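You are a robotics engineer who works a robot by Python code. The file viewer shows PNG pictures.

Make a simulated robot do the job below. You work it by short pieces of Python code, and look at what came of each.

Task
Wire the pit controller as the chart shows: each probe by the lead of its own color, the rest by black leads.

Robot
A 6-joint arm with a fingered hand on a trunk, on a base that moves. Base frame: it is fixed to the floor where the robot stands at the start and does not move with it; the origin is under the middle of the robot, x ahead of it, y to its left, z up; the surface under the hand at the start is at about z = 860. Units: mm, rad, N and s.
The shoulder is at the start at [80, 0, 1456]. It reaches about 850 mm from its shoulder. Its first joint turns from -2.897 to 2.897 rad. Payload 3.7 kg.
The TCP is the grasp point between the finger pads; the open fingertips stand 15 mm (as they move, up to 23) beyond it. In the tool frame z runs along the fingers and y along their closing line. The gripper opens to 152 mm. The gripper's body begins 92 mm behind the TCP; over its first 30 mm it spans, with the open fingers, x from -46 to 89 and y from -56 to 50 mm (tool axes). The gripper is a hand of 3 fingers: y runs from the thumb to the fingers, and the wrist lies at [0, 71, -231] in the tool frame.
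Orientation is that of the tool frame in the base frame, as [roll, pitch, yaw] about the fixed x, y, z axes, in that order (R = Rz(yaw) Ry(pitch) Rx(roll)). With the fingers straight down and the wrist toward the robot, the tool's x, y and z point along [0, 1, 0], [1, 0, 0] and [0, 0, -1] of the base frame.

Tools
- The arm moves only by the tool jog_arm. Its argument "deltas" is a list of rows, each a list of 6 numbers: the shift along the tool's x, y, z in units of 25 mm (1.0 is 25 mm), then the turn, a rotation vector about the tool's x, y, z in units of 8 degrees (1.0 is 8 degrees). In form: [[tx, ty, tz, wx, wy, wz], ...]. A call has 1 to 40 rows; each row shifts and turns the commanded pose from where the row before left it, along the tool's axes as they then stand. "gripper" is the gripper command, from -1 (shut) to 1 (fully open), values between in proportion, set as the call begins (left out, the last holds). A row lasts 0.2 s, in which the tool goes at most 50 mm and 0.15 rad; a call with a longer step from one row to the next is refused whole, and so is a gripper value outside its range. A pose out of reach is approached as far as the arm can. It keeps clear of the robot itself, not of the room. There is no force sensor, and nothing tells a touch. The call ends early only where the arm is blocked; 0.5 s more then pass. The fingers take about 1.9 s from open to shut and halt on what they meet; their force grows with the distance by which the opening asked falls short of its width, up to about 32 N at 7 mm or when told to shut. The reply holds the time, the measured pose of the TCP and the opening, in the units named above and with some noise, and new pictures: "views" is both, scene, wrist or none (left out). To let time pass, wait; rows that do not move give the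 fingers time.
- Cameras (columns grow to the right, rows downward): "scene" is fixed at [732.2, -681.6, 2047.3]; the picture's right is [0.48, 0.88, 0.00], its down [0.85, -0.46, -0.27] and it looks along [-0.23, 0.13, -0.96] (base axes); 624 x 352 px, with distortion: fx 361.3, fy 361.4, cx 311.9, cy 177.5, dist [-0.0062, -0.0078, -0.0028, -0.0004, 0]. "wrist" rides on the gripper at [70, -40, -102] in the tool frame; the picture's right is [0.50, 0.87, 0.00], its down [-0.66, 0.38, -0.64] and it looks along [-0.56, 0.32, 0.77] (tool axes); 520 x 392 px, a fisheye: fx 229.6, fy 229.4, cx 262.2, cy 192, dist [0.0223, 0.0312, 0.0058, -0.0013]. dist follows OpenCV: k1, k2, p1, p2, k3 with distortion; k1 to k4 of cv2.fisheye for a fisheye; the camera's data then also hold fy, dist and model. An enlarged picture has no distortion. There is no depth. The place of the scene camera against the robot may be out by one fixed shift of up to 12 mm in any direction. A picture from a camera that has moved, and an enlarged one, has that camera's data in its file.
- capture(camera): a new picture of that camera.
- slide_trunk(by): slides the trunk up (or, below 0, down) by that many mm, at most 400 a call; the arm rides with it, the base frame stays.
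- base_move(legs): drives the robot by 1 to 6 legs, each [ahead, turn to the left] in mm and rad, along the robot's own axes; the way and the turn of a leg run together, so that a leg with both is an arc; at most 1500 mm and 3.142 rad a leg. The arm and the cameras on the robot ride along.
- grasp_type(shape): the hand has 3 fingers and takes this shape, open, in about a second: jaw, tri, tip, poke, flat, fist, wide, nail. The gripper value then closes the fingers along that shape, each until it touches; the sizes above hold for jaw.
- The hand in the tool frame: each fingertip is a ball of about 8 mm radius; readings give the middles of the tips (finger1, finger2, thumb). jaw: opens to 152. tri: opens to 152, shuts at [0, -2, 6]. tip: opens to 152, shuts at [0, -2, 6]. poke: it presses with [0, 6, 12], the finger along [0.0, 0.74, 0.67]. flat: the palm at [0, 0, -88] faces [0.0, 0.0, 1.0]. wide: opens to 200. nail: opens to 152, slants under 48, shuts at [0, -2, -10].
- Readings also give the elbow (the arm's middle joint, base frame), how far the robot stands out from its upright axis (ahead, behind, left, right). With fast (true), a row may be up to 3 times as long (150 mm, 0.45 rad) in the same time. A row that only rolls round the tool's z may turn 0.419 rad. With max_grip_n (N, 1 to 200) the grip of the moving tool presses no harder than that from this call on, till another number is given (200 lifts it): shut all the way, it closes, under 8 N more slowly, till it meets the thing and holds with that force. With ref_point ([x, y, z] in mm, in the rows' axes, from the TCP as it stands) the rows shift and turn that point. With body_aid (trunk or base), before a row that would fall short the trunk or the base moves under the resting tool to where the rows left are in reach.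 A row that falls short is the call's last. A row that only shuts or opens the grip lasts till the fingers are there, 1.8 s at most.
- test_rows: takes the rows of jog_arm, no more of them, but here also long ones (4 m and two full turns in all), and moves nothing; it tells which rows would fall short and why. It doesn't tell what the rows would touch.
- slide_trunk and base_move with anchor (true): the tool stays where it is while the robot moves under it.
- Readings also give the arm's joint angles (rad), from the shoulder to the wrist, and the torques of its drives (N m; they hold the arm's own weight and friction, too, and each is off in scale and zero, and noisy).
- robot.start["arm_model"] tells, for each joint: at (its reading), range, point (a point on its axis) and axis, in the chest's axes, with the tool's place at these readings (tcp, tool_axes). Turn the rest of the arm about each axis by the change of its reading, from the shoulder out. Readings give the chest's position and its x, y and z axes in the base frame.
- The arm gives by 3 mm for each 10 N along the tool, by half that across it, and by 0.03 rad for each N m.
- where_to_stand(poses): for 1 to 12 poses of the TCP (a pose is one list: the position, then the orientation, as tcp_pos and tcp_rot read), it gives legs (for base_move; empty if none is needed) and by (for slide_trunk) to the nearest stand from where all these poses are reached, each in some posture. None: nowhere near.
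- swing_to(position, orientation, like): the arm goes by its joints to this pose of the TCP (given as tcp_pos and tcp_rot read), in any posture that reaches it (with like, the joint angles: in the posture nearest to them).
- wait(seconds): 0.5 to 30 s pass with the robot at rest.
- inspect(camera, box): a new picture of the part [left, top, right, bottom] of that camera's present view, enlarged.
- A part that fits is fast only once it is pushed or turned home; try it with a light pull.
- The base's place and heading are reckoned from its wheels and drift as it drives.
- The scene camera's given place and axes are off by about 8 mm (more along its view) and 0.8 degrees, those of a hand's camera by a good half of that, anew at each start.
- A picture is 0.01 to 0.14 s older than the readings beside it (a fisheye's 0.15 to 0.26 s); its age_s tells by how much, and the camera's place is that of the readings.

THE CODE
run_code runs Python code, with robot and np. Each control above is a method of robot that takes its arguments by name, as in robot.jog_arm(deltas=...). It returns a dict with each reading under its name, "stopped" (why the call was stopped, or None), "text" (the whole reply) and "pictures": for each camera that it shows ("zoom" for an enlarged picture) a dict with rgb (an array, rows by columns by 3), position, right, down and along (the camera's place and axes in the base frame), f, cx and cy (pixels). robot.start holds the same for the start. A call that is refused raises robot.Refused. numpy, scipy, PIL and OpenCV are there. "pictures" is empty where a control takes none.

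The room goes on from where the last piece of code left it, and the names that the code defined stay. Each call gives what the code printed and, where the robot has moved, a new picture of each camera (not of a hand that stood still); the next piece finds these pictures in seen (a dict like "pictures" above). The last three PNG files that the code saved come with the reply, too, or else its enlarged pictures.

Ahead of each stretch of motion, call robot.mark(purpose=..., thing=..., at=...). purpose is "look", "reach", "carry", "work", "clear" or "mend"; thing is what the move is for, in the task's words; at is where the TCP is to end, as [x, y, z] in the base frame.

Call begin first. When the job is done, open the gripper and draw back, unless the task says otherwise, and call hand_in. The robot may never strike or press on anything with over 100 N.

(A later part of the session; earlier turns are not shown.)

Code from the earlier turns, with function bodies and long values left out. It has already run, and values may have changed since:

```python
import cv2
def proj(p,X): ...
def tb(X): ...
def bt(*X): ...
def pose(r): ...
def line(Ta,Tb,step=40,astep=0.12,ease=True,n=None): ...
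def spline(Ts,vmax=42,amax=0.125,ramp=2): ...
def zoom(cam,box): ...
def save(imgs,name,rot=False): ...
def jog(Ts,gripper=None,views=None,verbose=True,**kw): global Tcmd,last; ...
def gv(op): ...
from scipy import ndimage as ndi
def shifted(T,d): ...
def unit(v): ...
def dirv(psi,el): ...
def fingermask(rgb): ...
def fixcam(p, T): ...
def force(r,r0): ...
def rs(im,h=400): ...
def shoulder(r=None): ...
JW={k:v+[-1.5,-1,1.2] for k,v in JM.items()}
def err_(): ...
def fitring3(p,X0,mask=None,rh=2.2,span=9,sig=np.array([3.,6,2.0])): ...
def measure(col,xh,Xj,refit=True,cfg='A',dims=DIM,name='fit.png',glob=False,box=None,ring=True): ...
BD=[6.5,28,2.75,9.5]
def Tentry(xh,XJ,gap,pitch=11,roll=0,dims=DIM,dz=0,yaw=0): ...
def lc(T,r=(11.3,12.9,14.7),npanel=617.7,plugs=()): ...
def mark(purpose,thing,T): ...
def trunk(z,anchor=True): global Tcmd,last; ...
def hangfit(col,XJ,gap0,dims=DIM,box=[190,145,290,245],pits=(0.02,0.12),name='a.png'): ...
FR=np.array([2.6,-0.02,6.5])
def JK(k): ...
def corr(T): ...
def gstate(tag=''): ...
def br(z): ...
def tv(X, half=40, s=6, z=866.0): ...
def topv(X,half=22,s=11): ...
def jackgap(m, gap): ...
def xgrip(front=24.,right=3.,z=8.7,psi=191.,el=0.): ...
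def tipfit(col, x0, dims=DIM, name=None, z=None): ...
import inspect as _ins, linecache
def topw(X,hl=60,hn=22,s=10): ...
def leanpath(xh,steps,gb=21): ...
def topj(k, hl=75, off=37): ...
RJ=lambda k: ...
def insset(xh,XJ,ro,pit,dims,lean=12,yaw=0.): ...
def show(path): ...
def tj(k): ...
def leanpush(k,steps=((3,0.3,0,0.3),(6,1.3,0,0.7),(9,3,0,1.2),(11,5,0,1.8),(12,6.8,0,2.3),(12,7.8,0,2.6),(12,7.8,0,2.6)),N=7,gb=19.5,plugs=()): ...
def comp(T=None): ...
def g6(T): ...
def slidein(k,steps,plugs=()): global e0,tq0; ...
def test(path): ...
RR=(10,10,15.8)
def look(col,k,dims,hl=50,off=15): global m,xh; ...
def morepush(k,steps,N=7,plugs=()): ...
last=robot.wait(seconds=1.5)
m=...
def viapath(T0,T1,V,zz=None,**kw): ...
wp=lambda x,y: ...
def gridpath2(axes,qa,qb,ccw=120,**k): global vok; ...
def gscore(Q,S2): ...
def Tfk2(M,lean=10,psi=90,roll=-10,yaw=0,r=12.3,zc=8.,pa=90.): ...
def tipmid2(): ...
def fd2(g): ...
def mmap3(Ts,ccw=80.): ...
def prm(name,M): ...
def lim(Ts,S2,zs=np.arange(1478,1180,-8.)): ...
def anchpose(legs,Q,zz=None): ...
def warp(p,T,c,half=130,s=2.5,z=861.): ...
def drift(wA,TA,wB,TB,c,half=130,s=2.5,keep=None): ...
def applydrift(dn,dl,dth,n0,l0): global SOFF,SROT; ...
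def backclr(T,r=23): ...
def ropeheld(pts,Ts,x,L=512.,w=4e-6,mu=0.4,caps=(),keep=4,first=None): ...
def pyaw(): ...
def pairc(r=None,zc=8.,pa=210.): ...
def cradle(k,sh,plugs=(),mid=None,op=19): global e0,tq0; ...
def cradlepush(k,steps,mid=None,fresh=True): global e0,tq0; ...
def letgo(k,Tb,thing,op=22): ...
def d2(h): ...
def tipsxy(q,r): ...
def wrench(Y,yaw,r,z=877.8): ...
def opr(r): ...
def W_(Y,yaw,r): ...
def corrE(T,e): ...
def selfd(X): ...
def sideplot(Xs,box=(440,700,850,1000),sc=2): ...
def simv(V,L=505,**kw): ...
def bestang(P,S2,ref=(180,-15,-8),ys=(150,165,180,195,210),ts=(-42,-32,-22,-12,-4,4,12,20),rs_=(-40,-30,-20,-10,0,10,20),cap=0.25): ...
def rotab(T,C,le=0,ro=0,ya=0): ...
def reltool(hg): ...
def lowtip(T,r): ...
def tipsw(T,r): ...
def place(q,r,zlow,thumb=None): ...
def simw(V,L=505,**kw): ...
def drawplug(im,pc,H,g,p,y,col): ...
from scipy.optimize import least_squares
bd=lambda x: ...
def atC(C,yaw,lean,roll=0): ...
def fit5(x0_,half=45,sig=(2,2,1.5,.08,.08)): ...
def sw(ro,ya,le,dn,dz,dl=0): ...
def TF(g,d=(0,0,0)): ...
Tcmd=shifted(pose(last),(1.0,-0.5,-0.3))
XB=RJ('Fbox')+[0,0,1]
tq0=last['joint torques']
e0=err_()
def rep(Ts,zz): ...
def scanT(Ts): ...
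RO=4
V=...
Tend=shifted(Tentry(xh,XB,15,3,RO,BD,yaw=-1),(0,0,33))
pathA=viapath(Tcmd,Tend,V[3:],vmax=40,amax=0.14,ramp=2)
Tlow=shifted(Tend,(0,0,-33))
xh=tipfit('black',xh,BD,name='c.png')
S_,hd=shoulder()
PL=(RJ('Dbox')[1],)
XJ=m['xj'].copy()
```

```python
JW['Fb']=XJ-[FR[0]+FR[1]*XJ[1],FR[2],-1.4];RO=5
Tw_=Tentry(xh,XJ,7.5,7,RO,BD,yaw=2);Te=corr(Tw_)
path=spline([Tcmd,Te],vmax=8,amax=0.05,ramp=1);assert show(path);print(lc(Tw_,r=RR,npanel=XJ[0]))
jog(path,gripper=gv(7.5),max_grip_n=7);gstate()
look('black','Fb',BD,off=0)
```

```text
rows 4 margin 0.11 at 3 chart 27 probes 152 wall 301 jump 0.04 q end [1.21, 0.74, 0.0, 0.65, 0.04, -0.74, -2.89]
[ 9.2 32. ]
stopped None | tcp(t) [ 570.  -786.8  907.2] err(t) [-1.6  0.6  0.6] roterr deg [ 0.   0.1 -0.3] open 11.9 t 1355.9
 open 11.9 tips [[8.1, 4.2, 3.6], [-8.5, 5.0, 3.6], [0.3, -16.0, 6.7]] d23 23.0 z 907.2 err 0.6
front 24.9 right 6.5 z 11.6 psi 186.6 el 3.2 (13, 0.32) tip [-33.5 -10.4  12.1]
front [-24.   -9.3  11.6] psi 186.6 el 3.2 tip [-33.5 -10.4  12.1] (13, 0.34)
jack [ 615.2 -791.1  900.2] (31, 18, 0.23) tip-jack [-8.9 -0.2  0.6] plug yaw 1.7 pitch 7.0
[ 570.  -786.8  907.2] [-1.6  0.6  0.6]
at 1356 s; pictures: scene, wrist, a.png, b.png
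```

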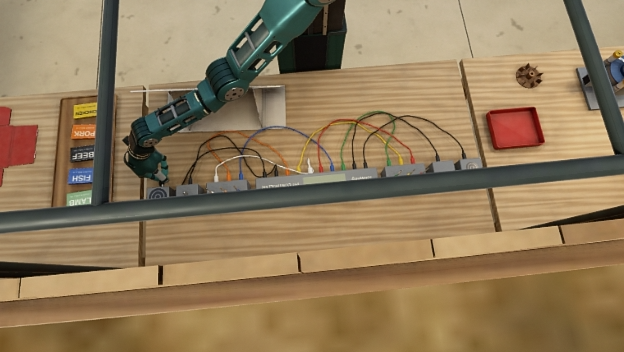

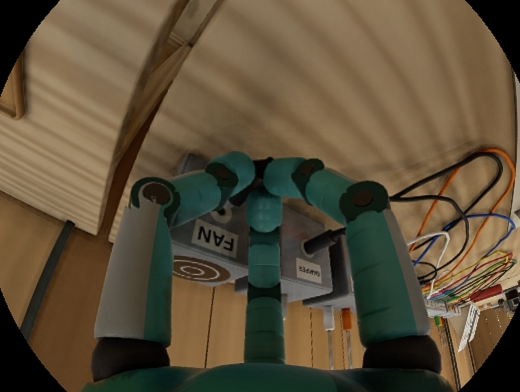

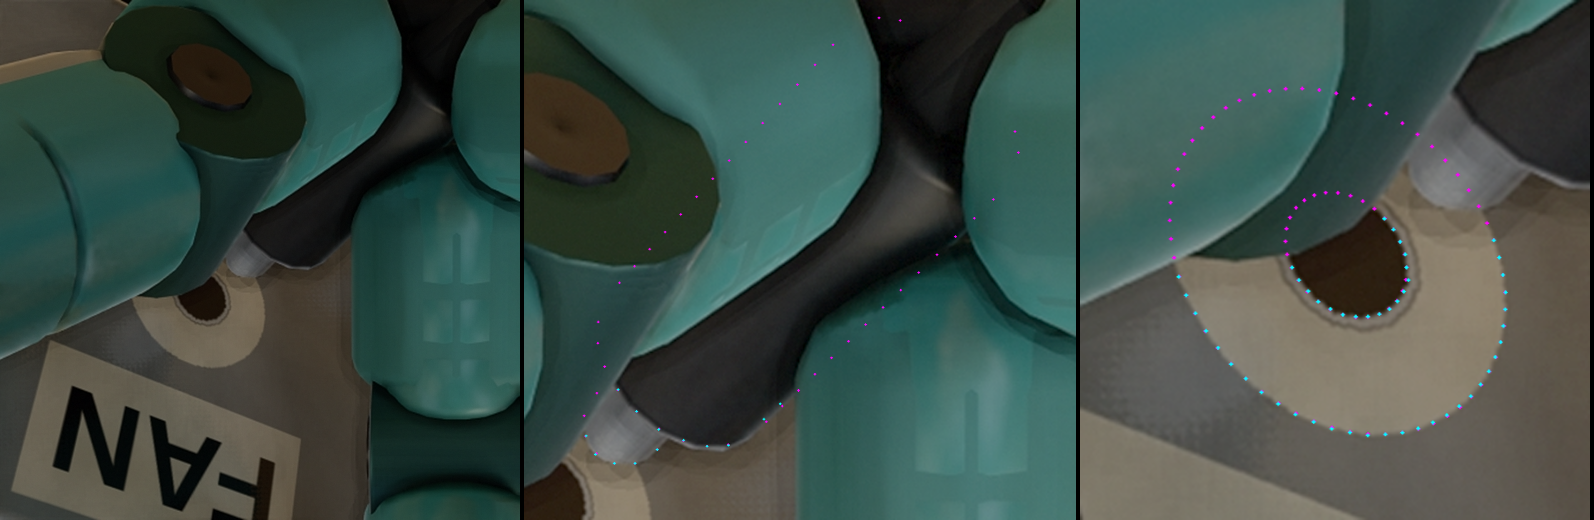

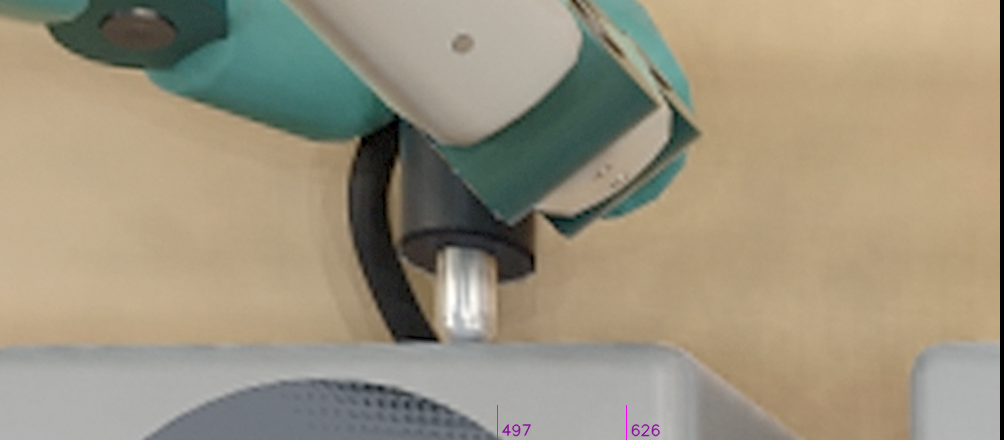

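```python
XJ=jackgap(m,8.8)
Tw_=Tentry(xh,XJ,2.7,7,RO,BD,yaw=2);Te=corr(Tw_);print(tb(Te[:3,3]-Tcmd[:3,3]))
Te[:3,:3]=Tcmd[:3,:3];Te[:3,3]=Tcmd[:3,3]+bt(XJ-[2.7,0,0]-m['tip'])
path=line(Tcmd,Te,n=3);assert show(path);print(lc(Tw_,r=RR,npanel=XJ[0]))
jog(path,gripper=gv(7.5),max_grip_n=7);gstate()
look('black','Fb',BD,off=0);print((comp()*100).round(0))
```

```text
ray [ 0.8  0.3 -0.5] jack [ 615.1 -791.2  900.3] tip-jack [-8.8 -0.2  0.6]
[ 6.1  0.4 -0.6]
rows 3 margin 0.12 at 0 chart 37 probes 149 wall 295 jump 0.01 q end [1.2, 0.76, 0.0, 0.62, 0.03, -0.72, -2.88]
[ 4.7 31.2]
stopped None | tcp(t) [ 574.9 -787.3  906.5] err(t) [-2.8  0.   0.4] roterr deg [-0.2  0.1 -0.3] open 11.9 t 1357.0
 open 11.9 tips [[8.1, 4.2, 3.6], [-8.5, 5.0, 3.6], [0.3, -16.0, 6.7]] d23 23.0 z 906.5 err 0.4
front 25.0 right 6.2 z 11.6 psi 187.0 el 3.7 (11, 0.25) tip [-33.4 -10.4  12.2]
front [-24.   -9.2  11.6] psi 187.0 el 3.7 tip [-33.4 -10.4  12.2] (12, 0.21)
jack [ 613.9 -790.9  899.8] (27, 13, 0.23) tip-jack [-2.8 -0.9  0.3] plug yaw 1.2 pitch 6.5
[ 574.9 -787.3  906.5] [-2.8  0.   0.4]
[[ 40. -11.  11.]
 [-11.  60. -15.]
 [ 11. -15.   6.]]
at 1357 s; pictures: scene, wrist, a.png, b.png
```

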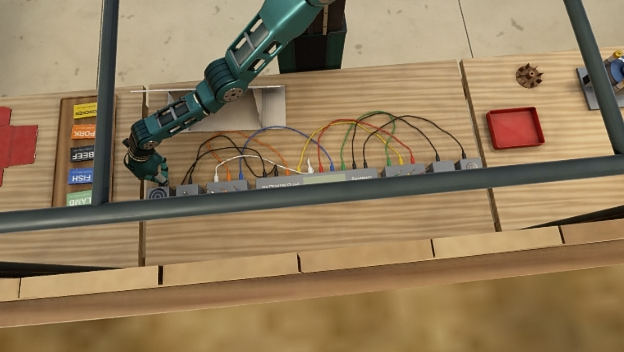

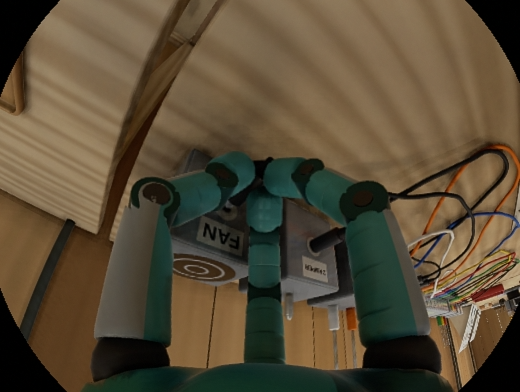

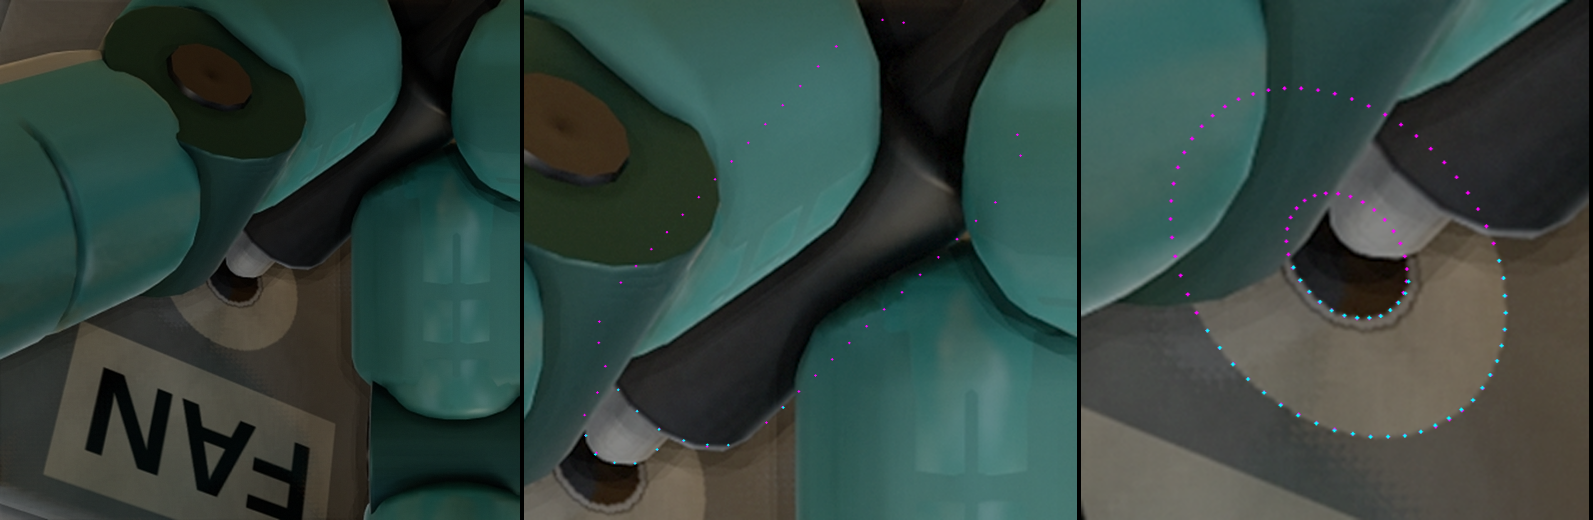

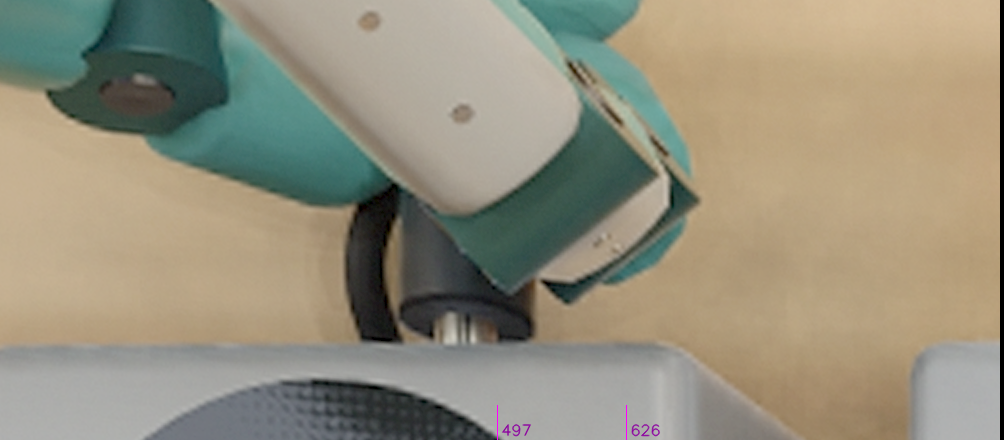

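```python
XJ=jackgap(m,2.3);XJ=np.array([614.3,-791.1,900.0])
mark('work','black FAN lead plug in the FAN box',Tentry(xh,XJ,-9.5,3,RO,BD))
slidein('Fb',((1.1,0.3,0.1),(2.3,0.4,0.2),(3.5,0.4,0.3),(4.4,0.4,0.4)),PL)
save([br(zoom('wrist',[222,190,246,214])),topj('Fb',hl=30,off=0)],'c.png');print(g6(pose(last)))
```

```text
ray [ 0.7  0.4 -0.6] jack [ 613.4 -791.1  900.1] tip-jack [-2.3 -0.7 -0. ]
rows 4 margin 0.13 at 0 chart 40 probes 146 wall 291 jump 0.01 q end [1.19, 0.77, 0.0, 0.6, 0.02, -0.71, -2.86]
F [ 1.9 -0.6  1.1] err [-0.3 -0.1  0.7] [ 1.7 32.3 59.2]
 open 11.7 tips [[8.1, 4.2, 3.6], [-8.5, 5.0, 3.6], [0.3, -16.0, 6.7]] d23 23.0 z 907.6 err 1.1
[ 579.  -787.   907.6  188.9   10.     5.5]
at 1358 s; pictures: scene, wrist, a.png, c.png
```

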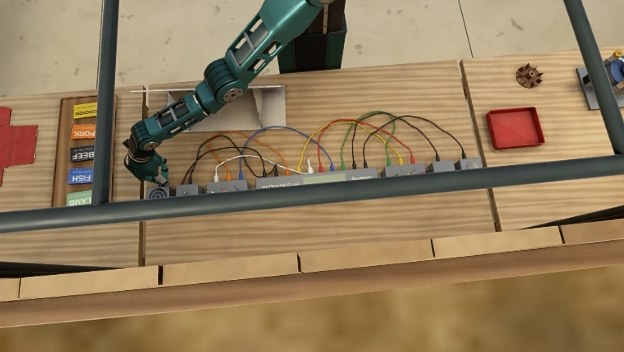

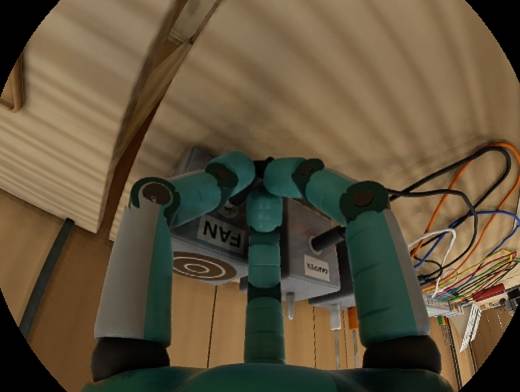

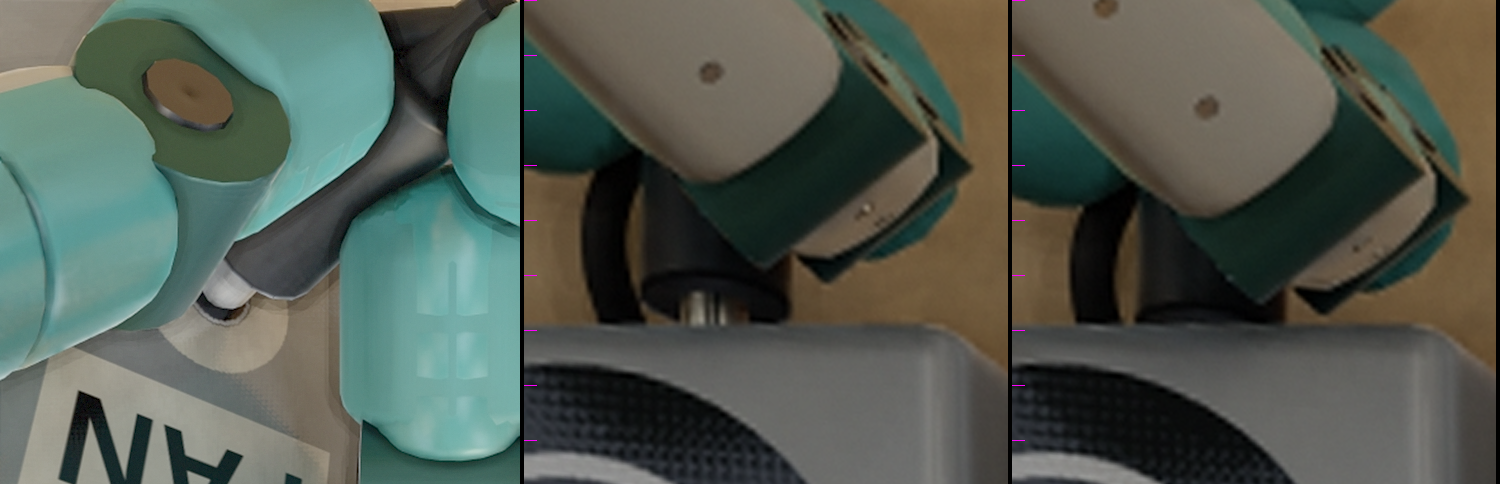

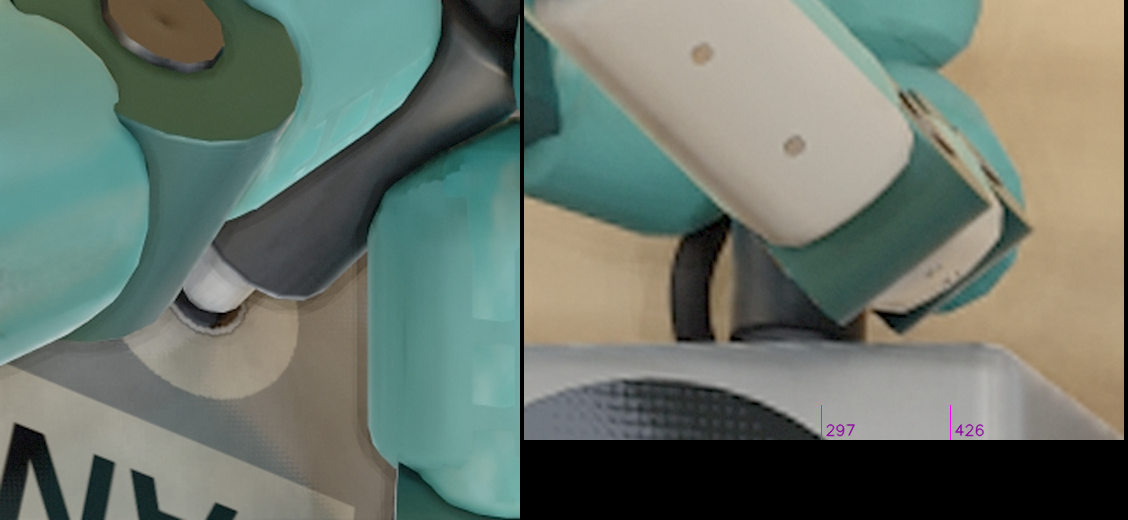

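```python
xh=xgrip(24.9,6.3,11.6,186.8,3.3)
stp=((0,1.0,0,0.1),(1,2.0,0,0.2),(2.5,3.2,-0.1,0.5),(4,4.6,-0.3,0.9),(4.5,5.8,-0.5,1.3),(4.5,5.8,-0.5,1.3))
print([lc(shifted(T,e0+[-1.3,0,0]),r=RR,npanel=XJ[0])[0].round(1) for T in leanpath(xh,stp,gb=18.5)])
leanpush('Fb',steps=stp,N=7,gb=18.5,plugs=PL);print(g6(pose(last)))
hg=hangfit('black',XJ,6.,BD,pits=(0.05,0.12),box=[205,140,300,235],name='b.png');reltool(hg)
save([br(zoom('wrist',[222,185,246,209]))],'c.png')
```

```text
[np.float64(1.7), np.float64(1.5), np.float64(1.7), np.float64(1.7), np.float64(1.1), np.float64(1.1)]
rows 6 margin 0.09 at 4 chart 39 probes 146 wall 290 jump 0.04 q end [1.21, 0.75, 0.0, 0.62, 0.13, -0.69, -2.91]
F [ 6.8 -0.7  4.4] err [-4.8  0.9 -0.6] [ 3.8 31.  59.1]
 open 11.6 tips [[8.1, 4.2, 3.6], [-8.9, 5.0, 3.9], [0.3, -16.0, 6.7]] d23 23.1 z 906.9 err -0.2
[ 579.6 -786.6  906.9  189.    14.3    5.6]
hole [ 614.1 -791.   899.8] gap 7.3 yaw 1.8 pitch 4.2 rear [ 578.9 -792.2  897.2] (8, 0.11)
in tool: front 24.6 right 6.3 psi 186.8 el 10.3 contact z 10.3 [ 579.6 -786.6  906.9  189.    14.3    5.6]
at 1359 s; pictures: scene, wrist, a.png, b.png, c.png
```

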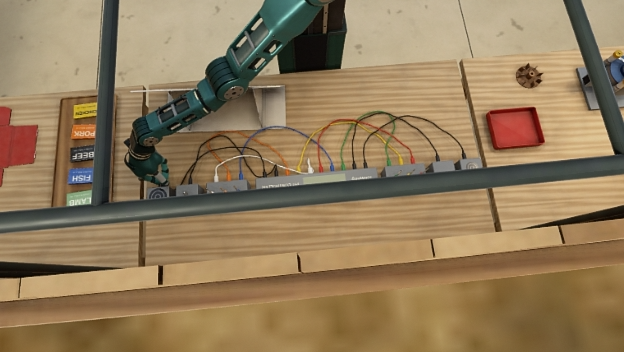

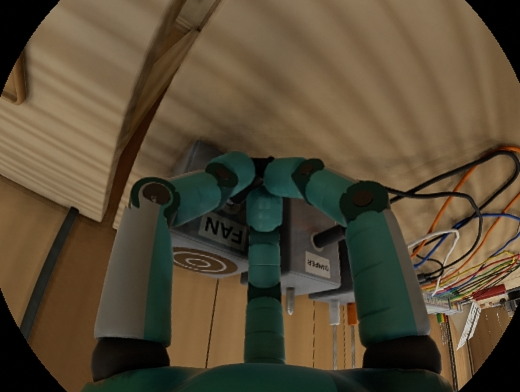

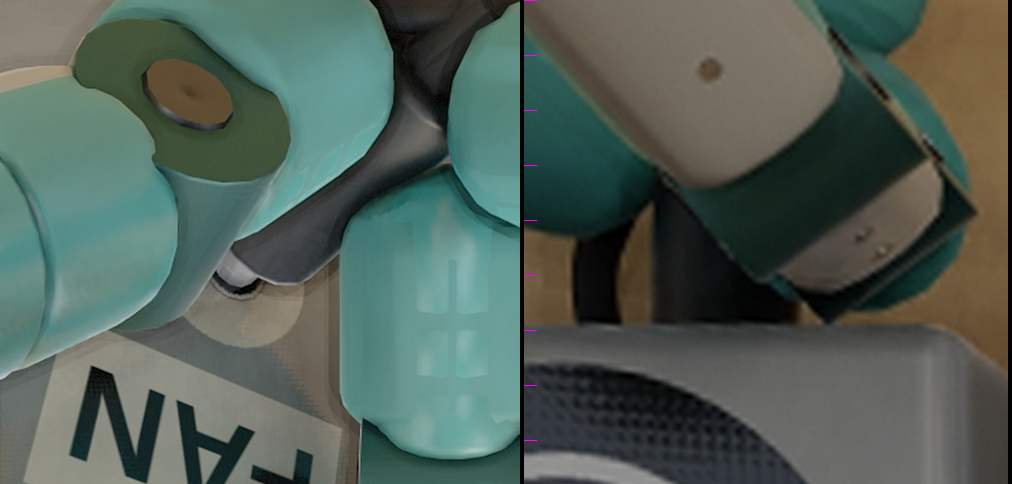

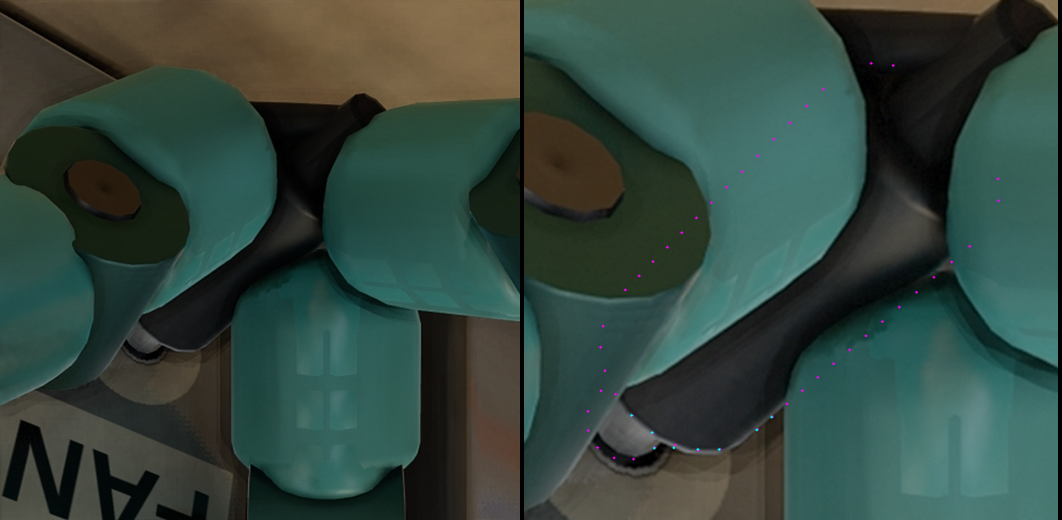

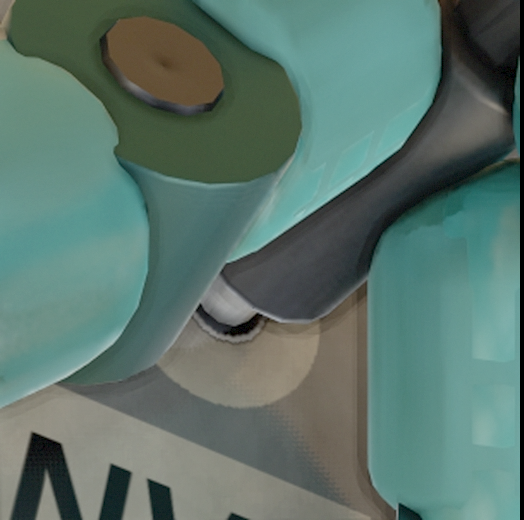

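```python
tqF=last['joint torques']
morepush('Fb',((1.0,0,0.5),(2.0,0,1.0),(3.1,-0.1,1.4),(4.2,-0.2,1.7),(4.2,-0.2,1.7)),N=8,plugs=PL);print('dF',force(last,tqF),g6(pose(last)))
hg=hangfit('black',XJ,5.,BD,pits=(0.02,0.09),box=[205,140,300,235],name='b.png');reltool(hg)
save([br(zoom('wrist',[222,180,246,204]))],'c.png')
```

```text
F [11.8 -0.9  2.7] err [-7.4  0.9 -0.5] [ 2.9 32.8 59.9]
 open 11.0 tips [[8.1, 4.2, 3.6], [-8.9, 5.0, 3.9], [-0.7, -14.9, 7.1]] d23 21.8 z 908.7 err -0.1
dF [ 4.9 -0.2 -1.7] [ 581.1 -786.9  908.7  189.    14.1    5.6]
hole [ 614.5 -790.9  899.9] gap 4.6 yaw -3.0 pitch 7.9 rear [ 582.2 -789.3  895.4] (7, 0.24)
in tool: front 26.0 right 3.8 psi 191.2 el 5.9 contact z 13.8 [ 581.1 -786.9  908.7  189.    14.1    5.6]
at 1360 s; pictures: scene, wrist, a.png, b.png, c.png
```

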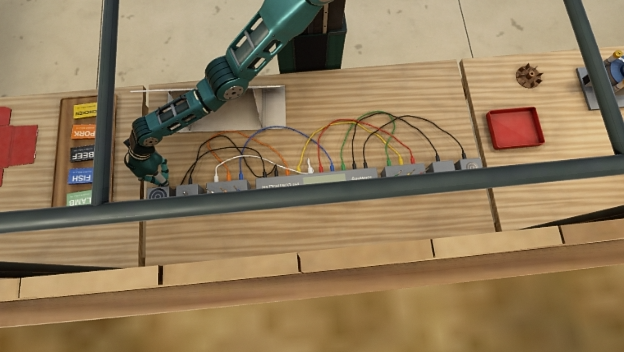

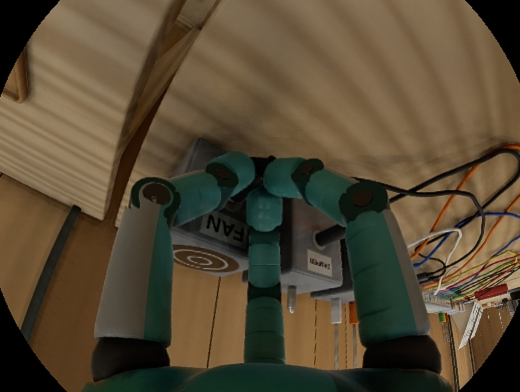

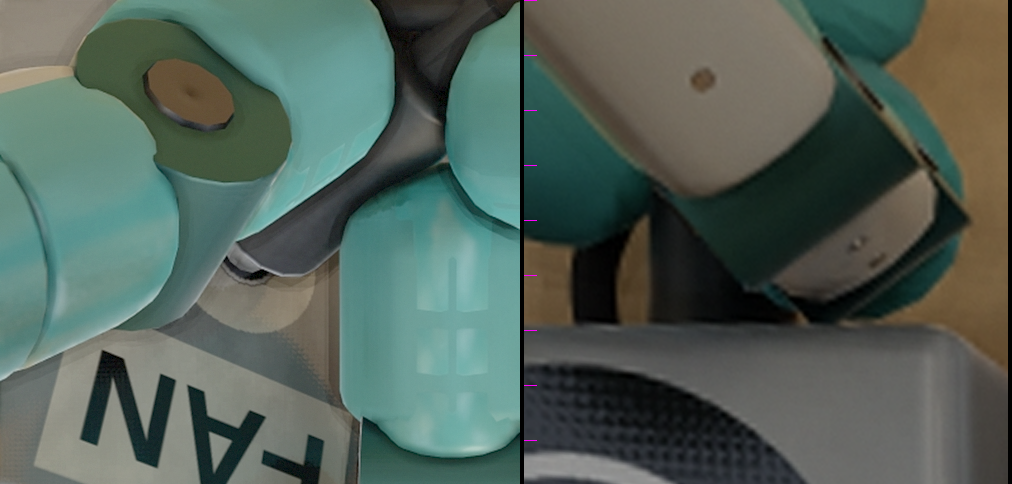

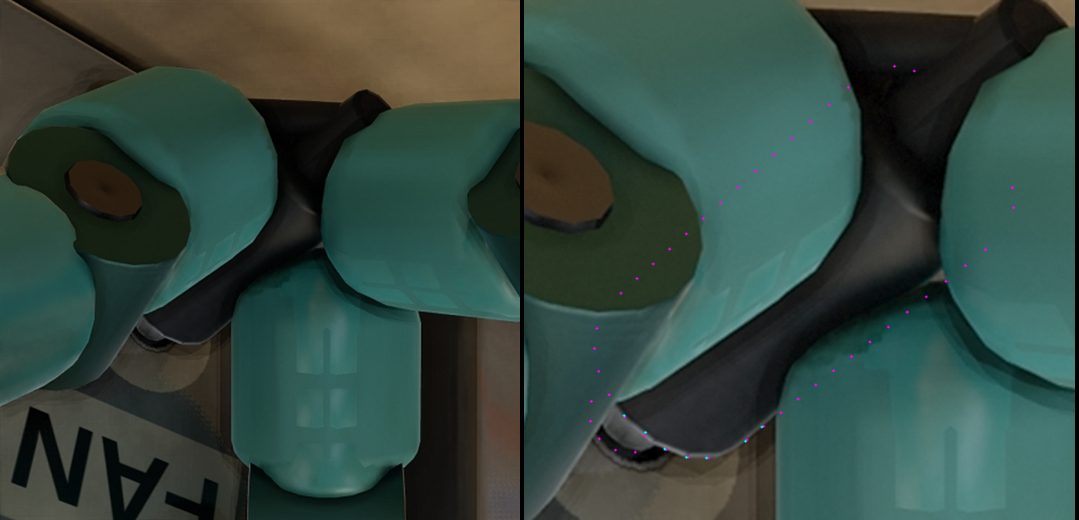

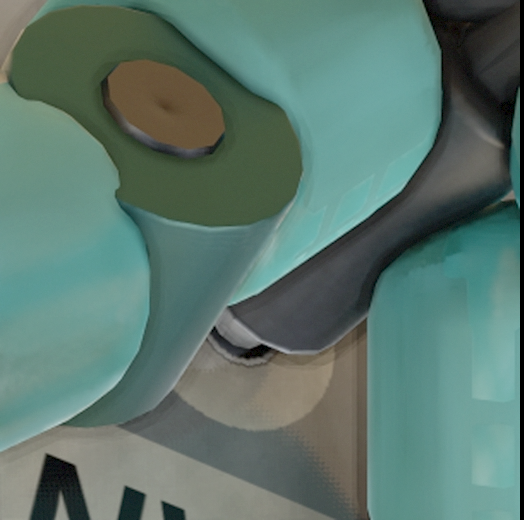

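```python
pz=zoom('wrist',[208,148,288,228]);pc=fixcam(pz,pose(last));rgb=br(pz)
fm=ndi.binary_dilation(fingermask(pz['rgb']),iterations=3)
dark=ndi.binary_dilation(ndi.binary_opening(cv2.cvtColor(pz['rgb'],cv2.COLOR_RGB2GRAY)<np.percentile(cv2.cvtColor(pz['rgb'],cv2.COLOR_RGB2GRAY),12),iterations=3),iterations=4)
xj,imj,st=fitring3(pc,XJ,mask=fm|dark,rh=3.2);print(xj,st,unit(xj-tb(pc['position'])))
g_=cv2.resize(np.clip((pz['rgb']/255.)**0.55*255*1.15,0,255).astype(np.uint8),None,fx=2,fy=2,interpolation=cv2.INTER_CUBIC)
save([g_,rs(imj,520)],'a.png')
```

```text
[ 611.8 -792.4  902.3] (16, 0, 0.21) [ 0.8  0.4 -0.5]
at 1360 s; pictures: a.png
```

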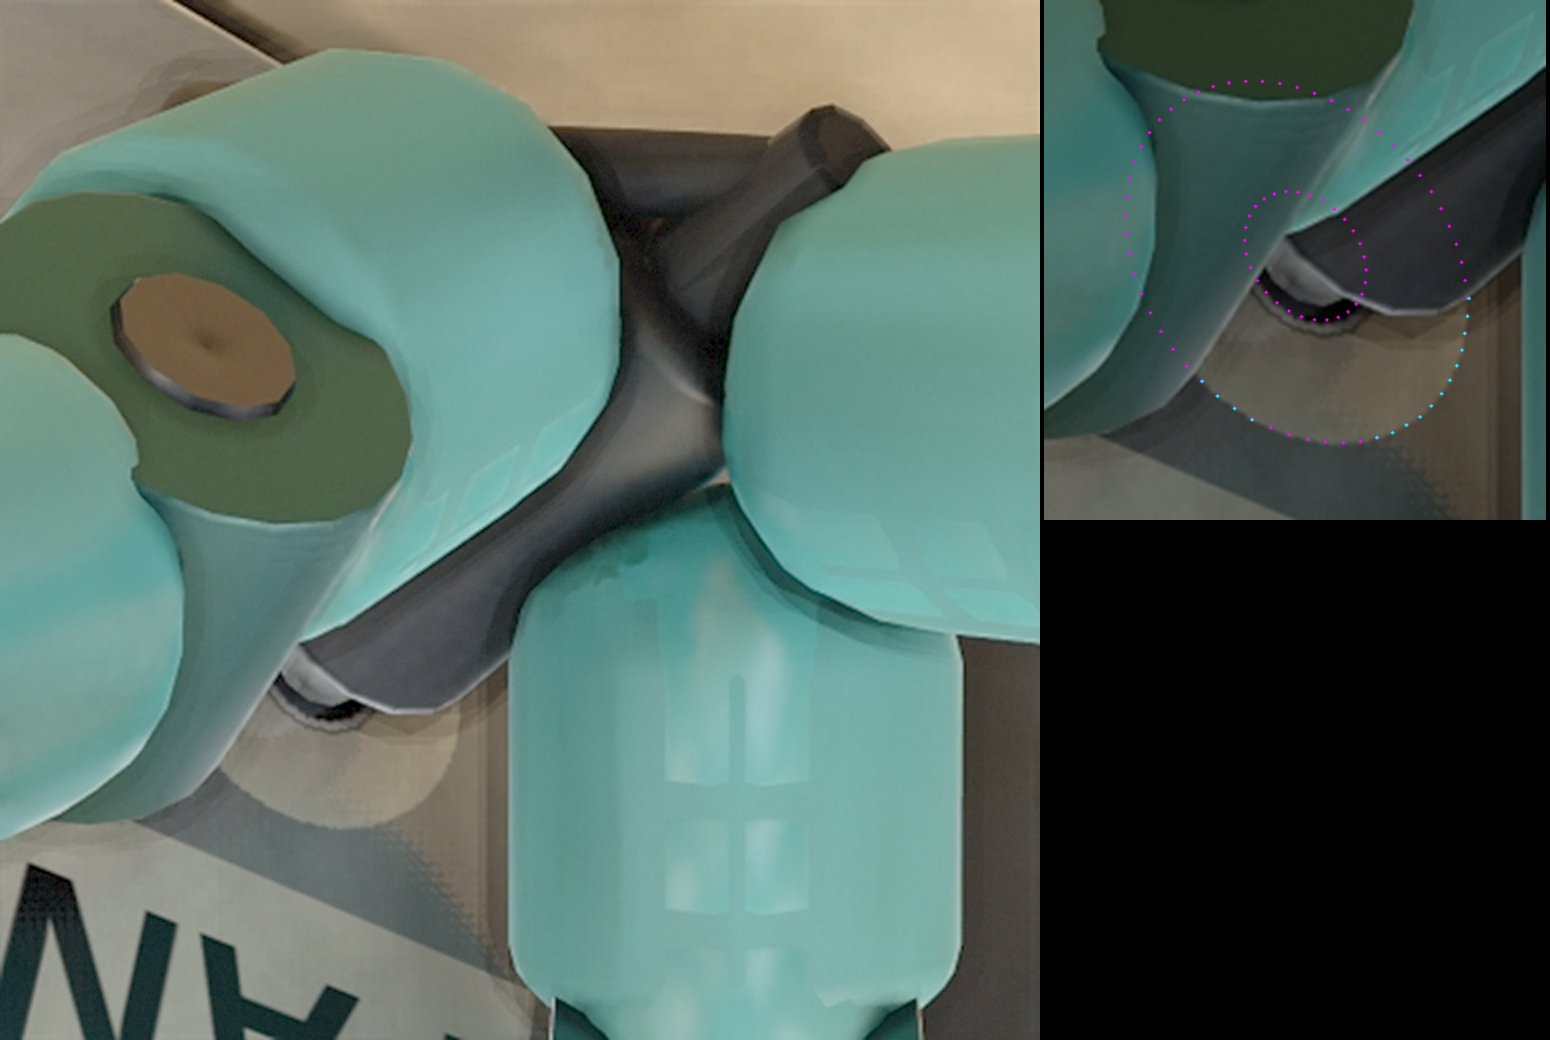

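```python
o=tb(pc['position']);dj=unit(xj-o);H0=o+dj*(614.3-o[0])/dj[0];print(H0)
PTS={'front':[(300,645),(320,668),(350,694),(385,711),(420,713),(445,708)],'end':[(812,108),(832,105),(862,122),(885,148),(800,132),(808,165),(832,188)],'side':[(470,690),(505,655),(700,486),(720,471)]}
th=np.linspace(0,2*np.pi,240)
def circ(H,a,s,r):
    lt=unit(np.cross([0,0,1],a));up=np.cross(a,lt);return proj(pc,bt(H-a*s+r*(np.cos(th)[:,None]*lt+np.sin(th)[:,None]*up)))*2+0.5
def res_(x):
    H=H0+dj*x[5]+[0,x[3],x[4]];a=dirv(x[1],x[2]);r=[]
    for k,(s,rr) in (('front',(x[0]+0.3,6.45)),('end',(x[0]+x[6],2.85))):
        C=circ(H,a,s,rr);r+=[np.linalg.norm(C-p_,axis=1).min() for p_ in PTS[k]]
    from scipy.spatial import ConvexHull
    hull=ConvexHull(np.r_[circ(H,a,x[0],6.5),circ(H,a,x[0]+28,6.5)]);r+=[(hull.equations[:,:2]@p_+hull.equations[:,2]).max() for p_ in PTS['side']]
    return np.r_[np.array(r)/2.5,x[3]/0.3,x[4]/0.3,x[5]/1.0,(x[6]-38)/0.5]
for g0 in (4.5,6.5):
    so=least_squares(res_,[g0,0.0,0.08,0,0,0,38],x_scale=[1,.03,.03,.3,.3,1,.5]);x=so.x;print('gap %.1f yaw %.1f pitch %.1f'%(x[0],*np.degrees(x[1:3])),x[3:],'cost %.1f'%so.cost)
H=H0+dj*x[5]+[0,x[3],x[4]];a=dirv(x[1],x[2]);im=g_.copy()
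for s,r in ((x[0],6.5),(x[0]+28,6.5),(x[0]+28,3.9),(x[0]+x[6],2.85),(0,2.75)): cv2.polylines(im,[circ(H,a,s,r).round().astype(np.int32)],True,(255,0,255),1,cv2.LINE_AA)
hg=dict(hole=H,gap=x[0],a=a,rear=H-a*(x[0]+28));reltool(hg);save([im],'a.png')
```

```text
[ 614.3 -791.2  900.5]
gap 6.0 yaw 0.7 pitch 6.0 [-0.  -0.   0.1 38.3] cost 5.1
gap 6.0 yaw 0.7 pitch 6.0 [-0.  -0.   0.  38.3] cost 5.1
in tool: front 24.4 right 5.8 psi 187.7 el 8.2 contact z 12.0 [ 581.1 -786.9  908.7  189.    14.1    5.6]
at 1360 s; pictures: a.png
```

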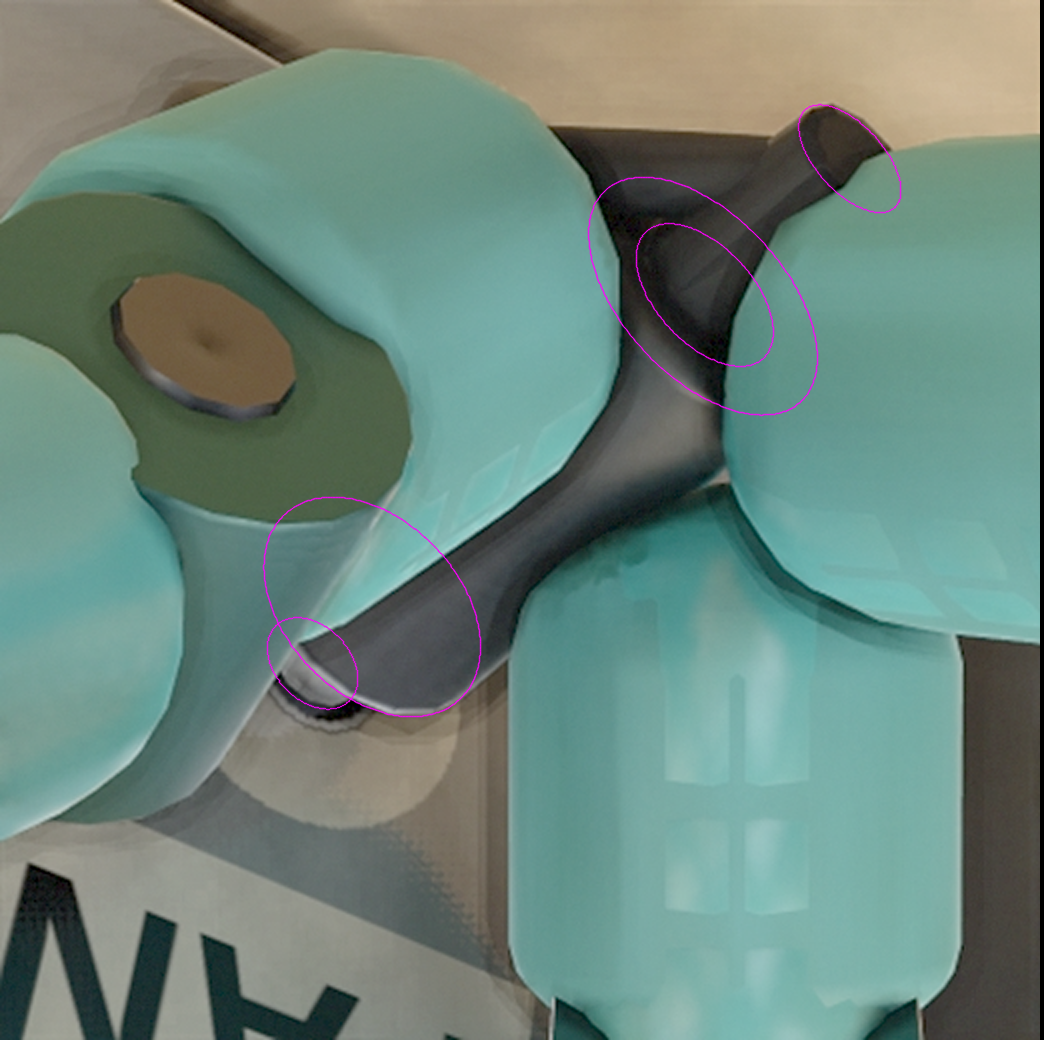

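```python
T0=Tcmd.copy();Cc=H-err_();tqF=last['joint torques']
path=[shifted(rotab(T0,Cc,le_,0,0),(dn,0.15*i,dz)) for i,(le_,dn,dz) in enumerate(((-.4,-0.3,.45),(-.8,-0.5,.9),(-1.2,-0.5,1.3),(-1.4,-0.3,1.6),(-1.4,0,1.6)))];assert show(path)
jog(path,gripper=gv(7.5),max_grip_n=8,verbose=False)
print('F',force(last,tq0),'dF',force(last,tqF),'err',err_()-e0,lc(pose(last),r=RR,npanel=XJ[0]),g6(pose(last)));gstate()
def bigview():
    global pz,pc,g_,xj
    pz=zoom('wrist',[208,148,288,228]);pc=fixcam(pz,pose(last));fm=ndi.binary_dilation(fingermask(pz['rgb']),iterations=3);gr=cv2.cvtColor(pz['rgb'],cv2.COLOR_RGB2GRAY)
    dark=ndi.binary_dilation(ndi.binary_opening(gr<np.percentile(gr,12),iterations=3),iterations=4)
    xj,imj,st=fitring3(pc,XJ,mask=fm|dark,rh=3.2);print(xj,st)
    g_=cv2.resize(np.clip((pz['rgb']/255.)**0.55*255*1.15,0,255).astype(np.uint8),None,fx=2,fy=2,interpolation=cv2.INTER_CUBIC)
    save([g_,np.r_[rs(imj,520)[:,:484],tj('Fb')[:,:484]]],'a.png')
bigview()
```

```text
rows 5 margin 0.11 at 0 chart 42 probes 146 wall 284 jump 0.01 q end [1.19, 0.77, 0.0, 0.61, 0.08, -0.71, -2.87]
F [10.1 -0.6  2.9] dF [-1.6 -0.1  0. ] err [-5.5  2.2  0.4] [ 1.5 36.3] [ 583.3 -785.   912.   189.1   13.     6.1]
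 open 11.3 tips [[8.1, 4.2, 3.6], [-8.3, 4.8, 4.8], [-0.2, -16.1, 7.2]] d23 22.5 z 912.0 err 0.8
[ 614.5 -789.3  902.3] (20, 2, 0.16)
at 1361 s; pictures: scene, wrist, a.png
```

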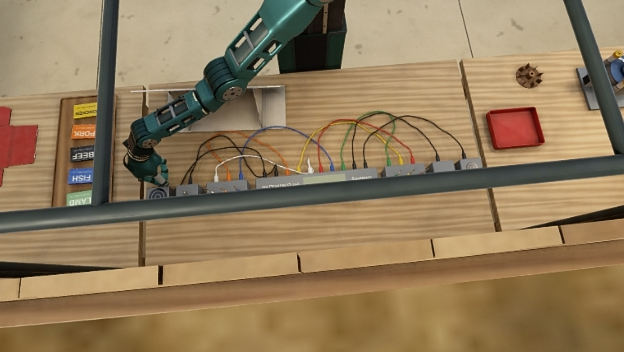

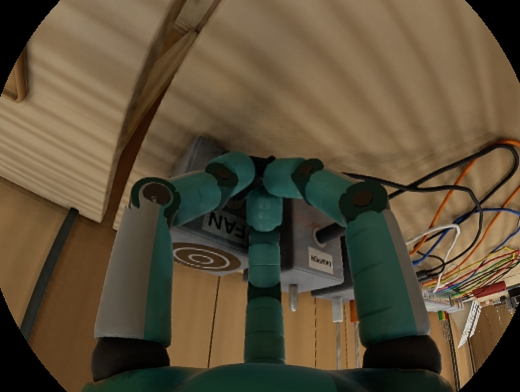

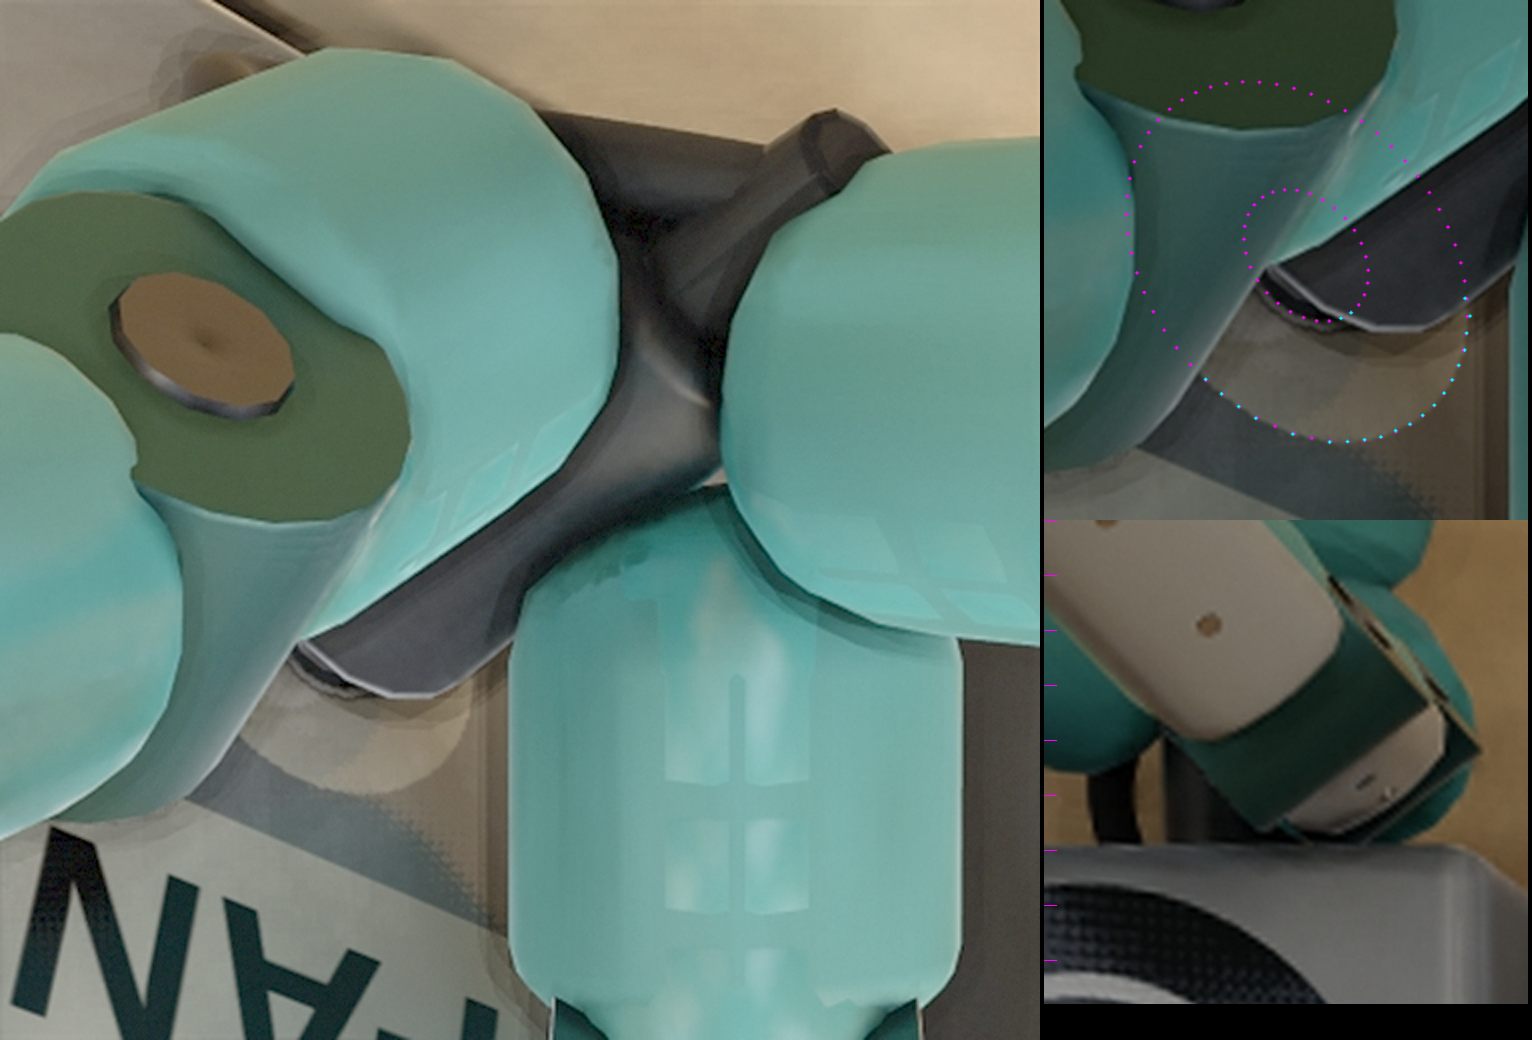

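```python
def manfit(P_,g0=4.5):
    global PTS,H0,dj,hg,H,o
    PTS=P_;o=tb(pc['position']);dj=unit(xj-o);H0=o+dj*(614.6-o[0])/dj[0]
    so=least_squares(res_,[g0,0.0,0.05,0,0,0,38],x_scale=[1,.03,.03,.3,.3,1,.5]);x=so.x;print('gap %.1f yaw %.1f pitch %.1f'%(x[0],*np.degrees(x[1:3])),x[3:],'cost %.1f'%so.cost)
    H=H0+dj*x[5]+[0,x[3],x[4]];a=dirv(x[1],x[2]);hg=dict(hole=H,gap=x[0],a=a,rear=H-a*(x[0]+28));reltool(hg);print(H,hg['rear'])
manfit({'front':[(305,645),(325,665),(355,685),(395,698),(430,698)],'end':[(815,112),(835,109),(865,125),(888,152),(802,135),(810,168),(834,190)],'side':[(460,682),(505,645),(700,483),(718,468)]})
for le,ro in ((14,-20),(14,-22),(12,-22),(16,-20),(10,-24)):
    Ts=[Tfk2(H+[-g_,0,-3],le,90,ro,pyaw()) for g_ in(49,38,22)];print('fork90',le,ro,rep(Ts,S_[2]),scanT(Ts),[lc(T,r=[r_]*3,npanel=XJ[0],plugs=PL).round(1).tolist() for T,r_ in zip(Ts[:2],(19.6,11))])
```

```text
gap 4.4 yaw 0.2 pitch 3.7 [-0.1 -0.1  0.2 38.2] cost 3.1
in tool: front 24.4 right 5.7 psi 188.5 el 9.4 contact z 12.4 [ 583.3 -785.   912.   189.1   13.     6.1]
[ 614.7 -789.3  902.1] [ 582.4 -789.5  900. ]
fork90 14 -20 1445: m[0.36, 0.3, 0.18] c24 p90 q[1.04, 0.77, 0.57, -0.58, -1.33, -0.81] 0.18 c25 @1446 [[26.1, 26.7, 25.1], [18.2, 28.7, 27.8]]
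fork90 14 -22 1445: m[0.41, 0.36, 0.26] c16 p83 q[1.04, 0.73, 0.65, -0.59, -1.34, -0.81] 0.18 c27 @1454 [[26.1, 26.8, 22.7], [18.2, 28.7, 25.5]]
fork90 12 -22 1445: m[0.37, 0.31, 0.19] c24 p80 q[1.02, 0.76, 0.57, -0.62, -1.34, -0.77] 0.19 c24 @1446 [[24.2, 27.1, 22.1], [16.4, 29.0, 25.3]]
fork90 16 -20 1445: m[0.4, 0.35, 0.25] c17 p93 q[1.06, 0.74, 0.64, -0.55, -1.33, -0.85] 0.17 c28 @1454 [[28.0, 25.9, 25.8], [20.1, 28.2, 28.0]]
fork90 10 -24 1445: m[0.37, 0.3, 0.18] c24 p70 q[1.0, 0.76, 0.56, -0.67, -1.35, -0.71] 0.18 c24 @1446 [[22.3, 26.4, 19.2], [14.5, 28.7, 22.9]]
at 1361 s; pictures: none, as the robot has not moved
```

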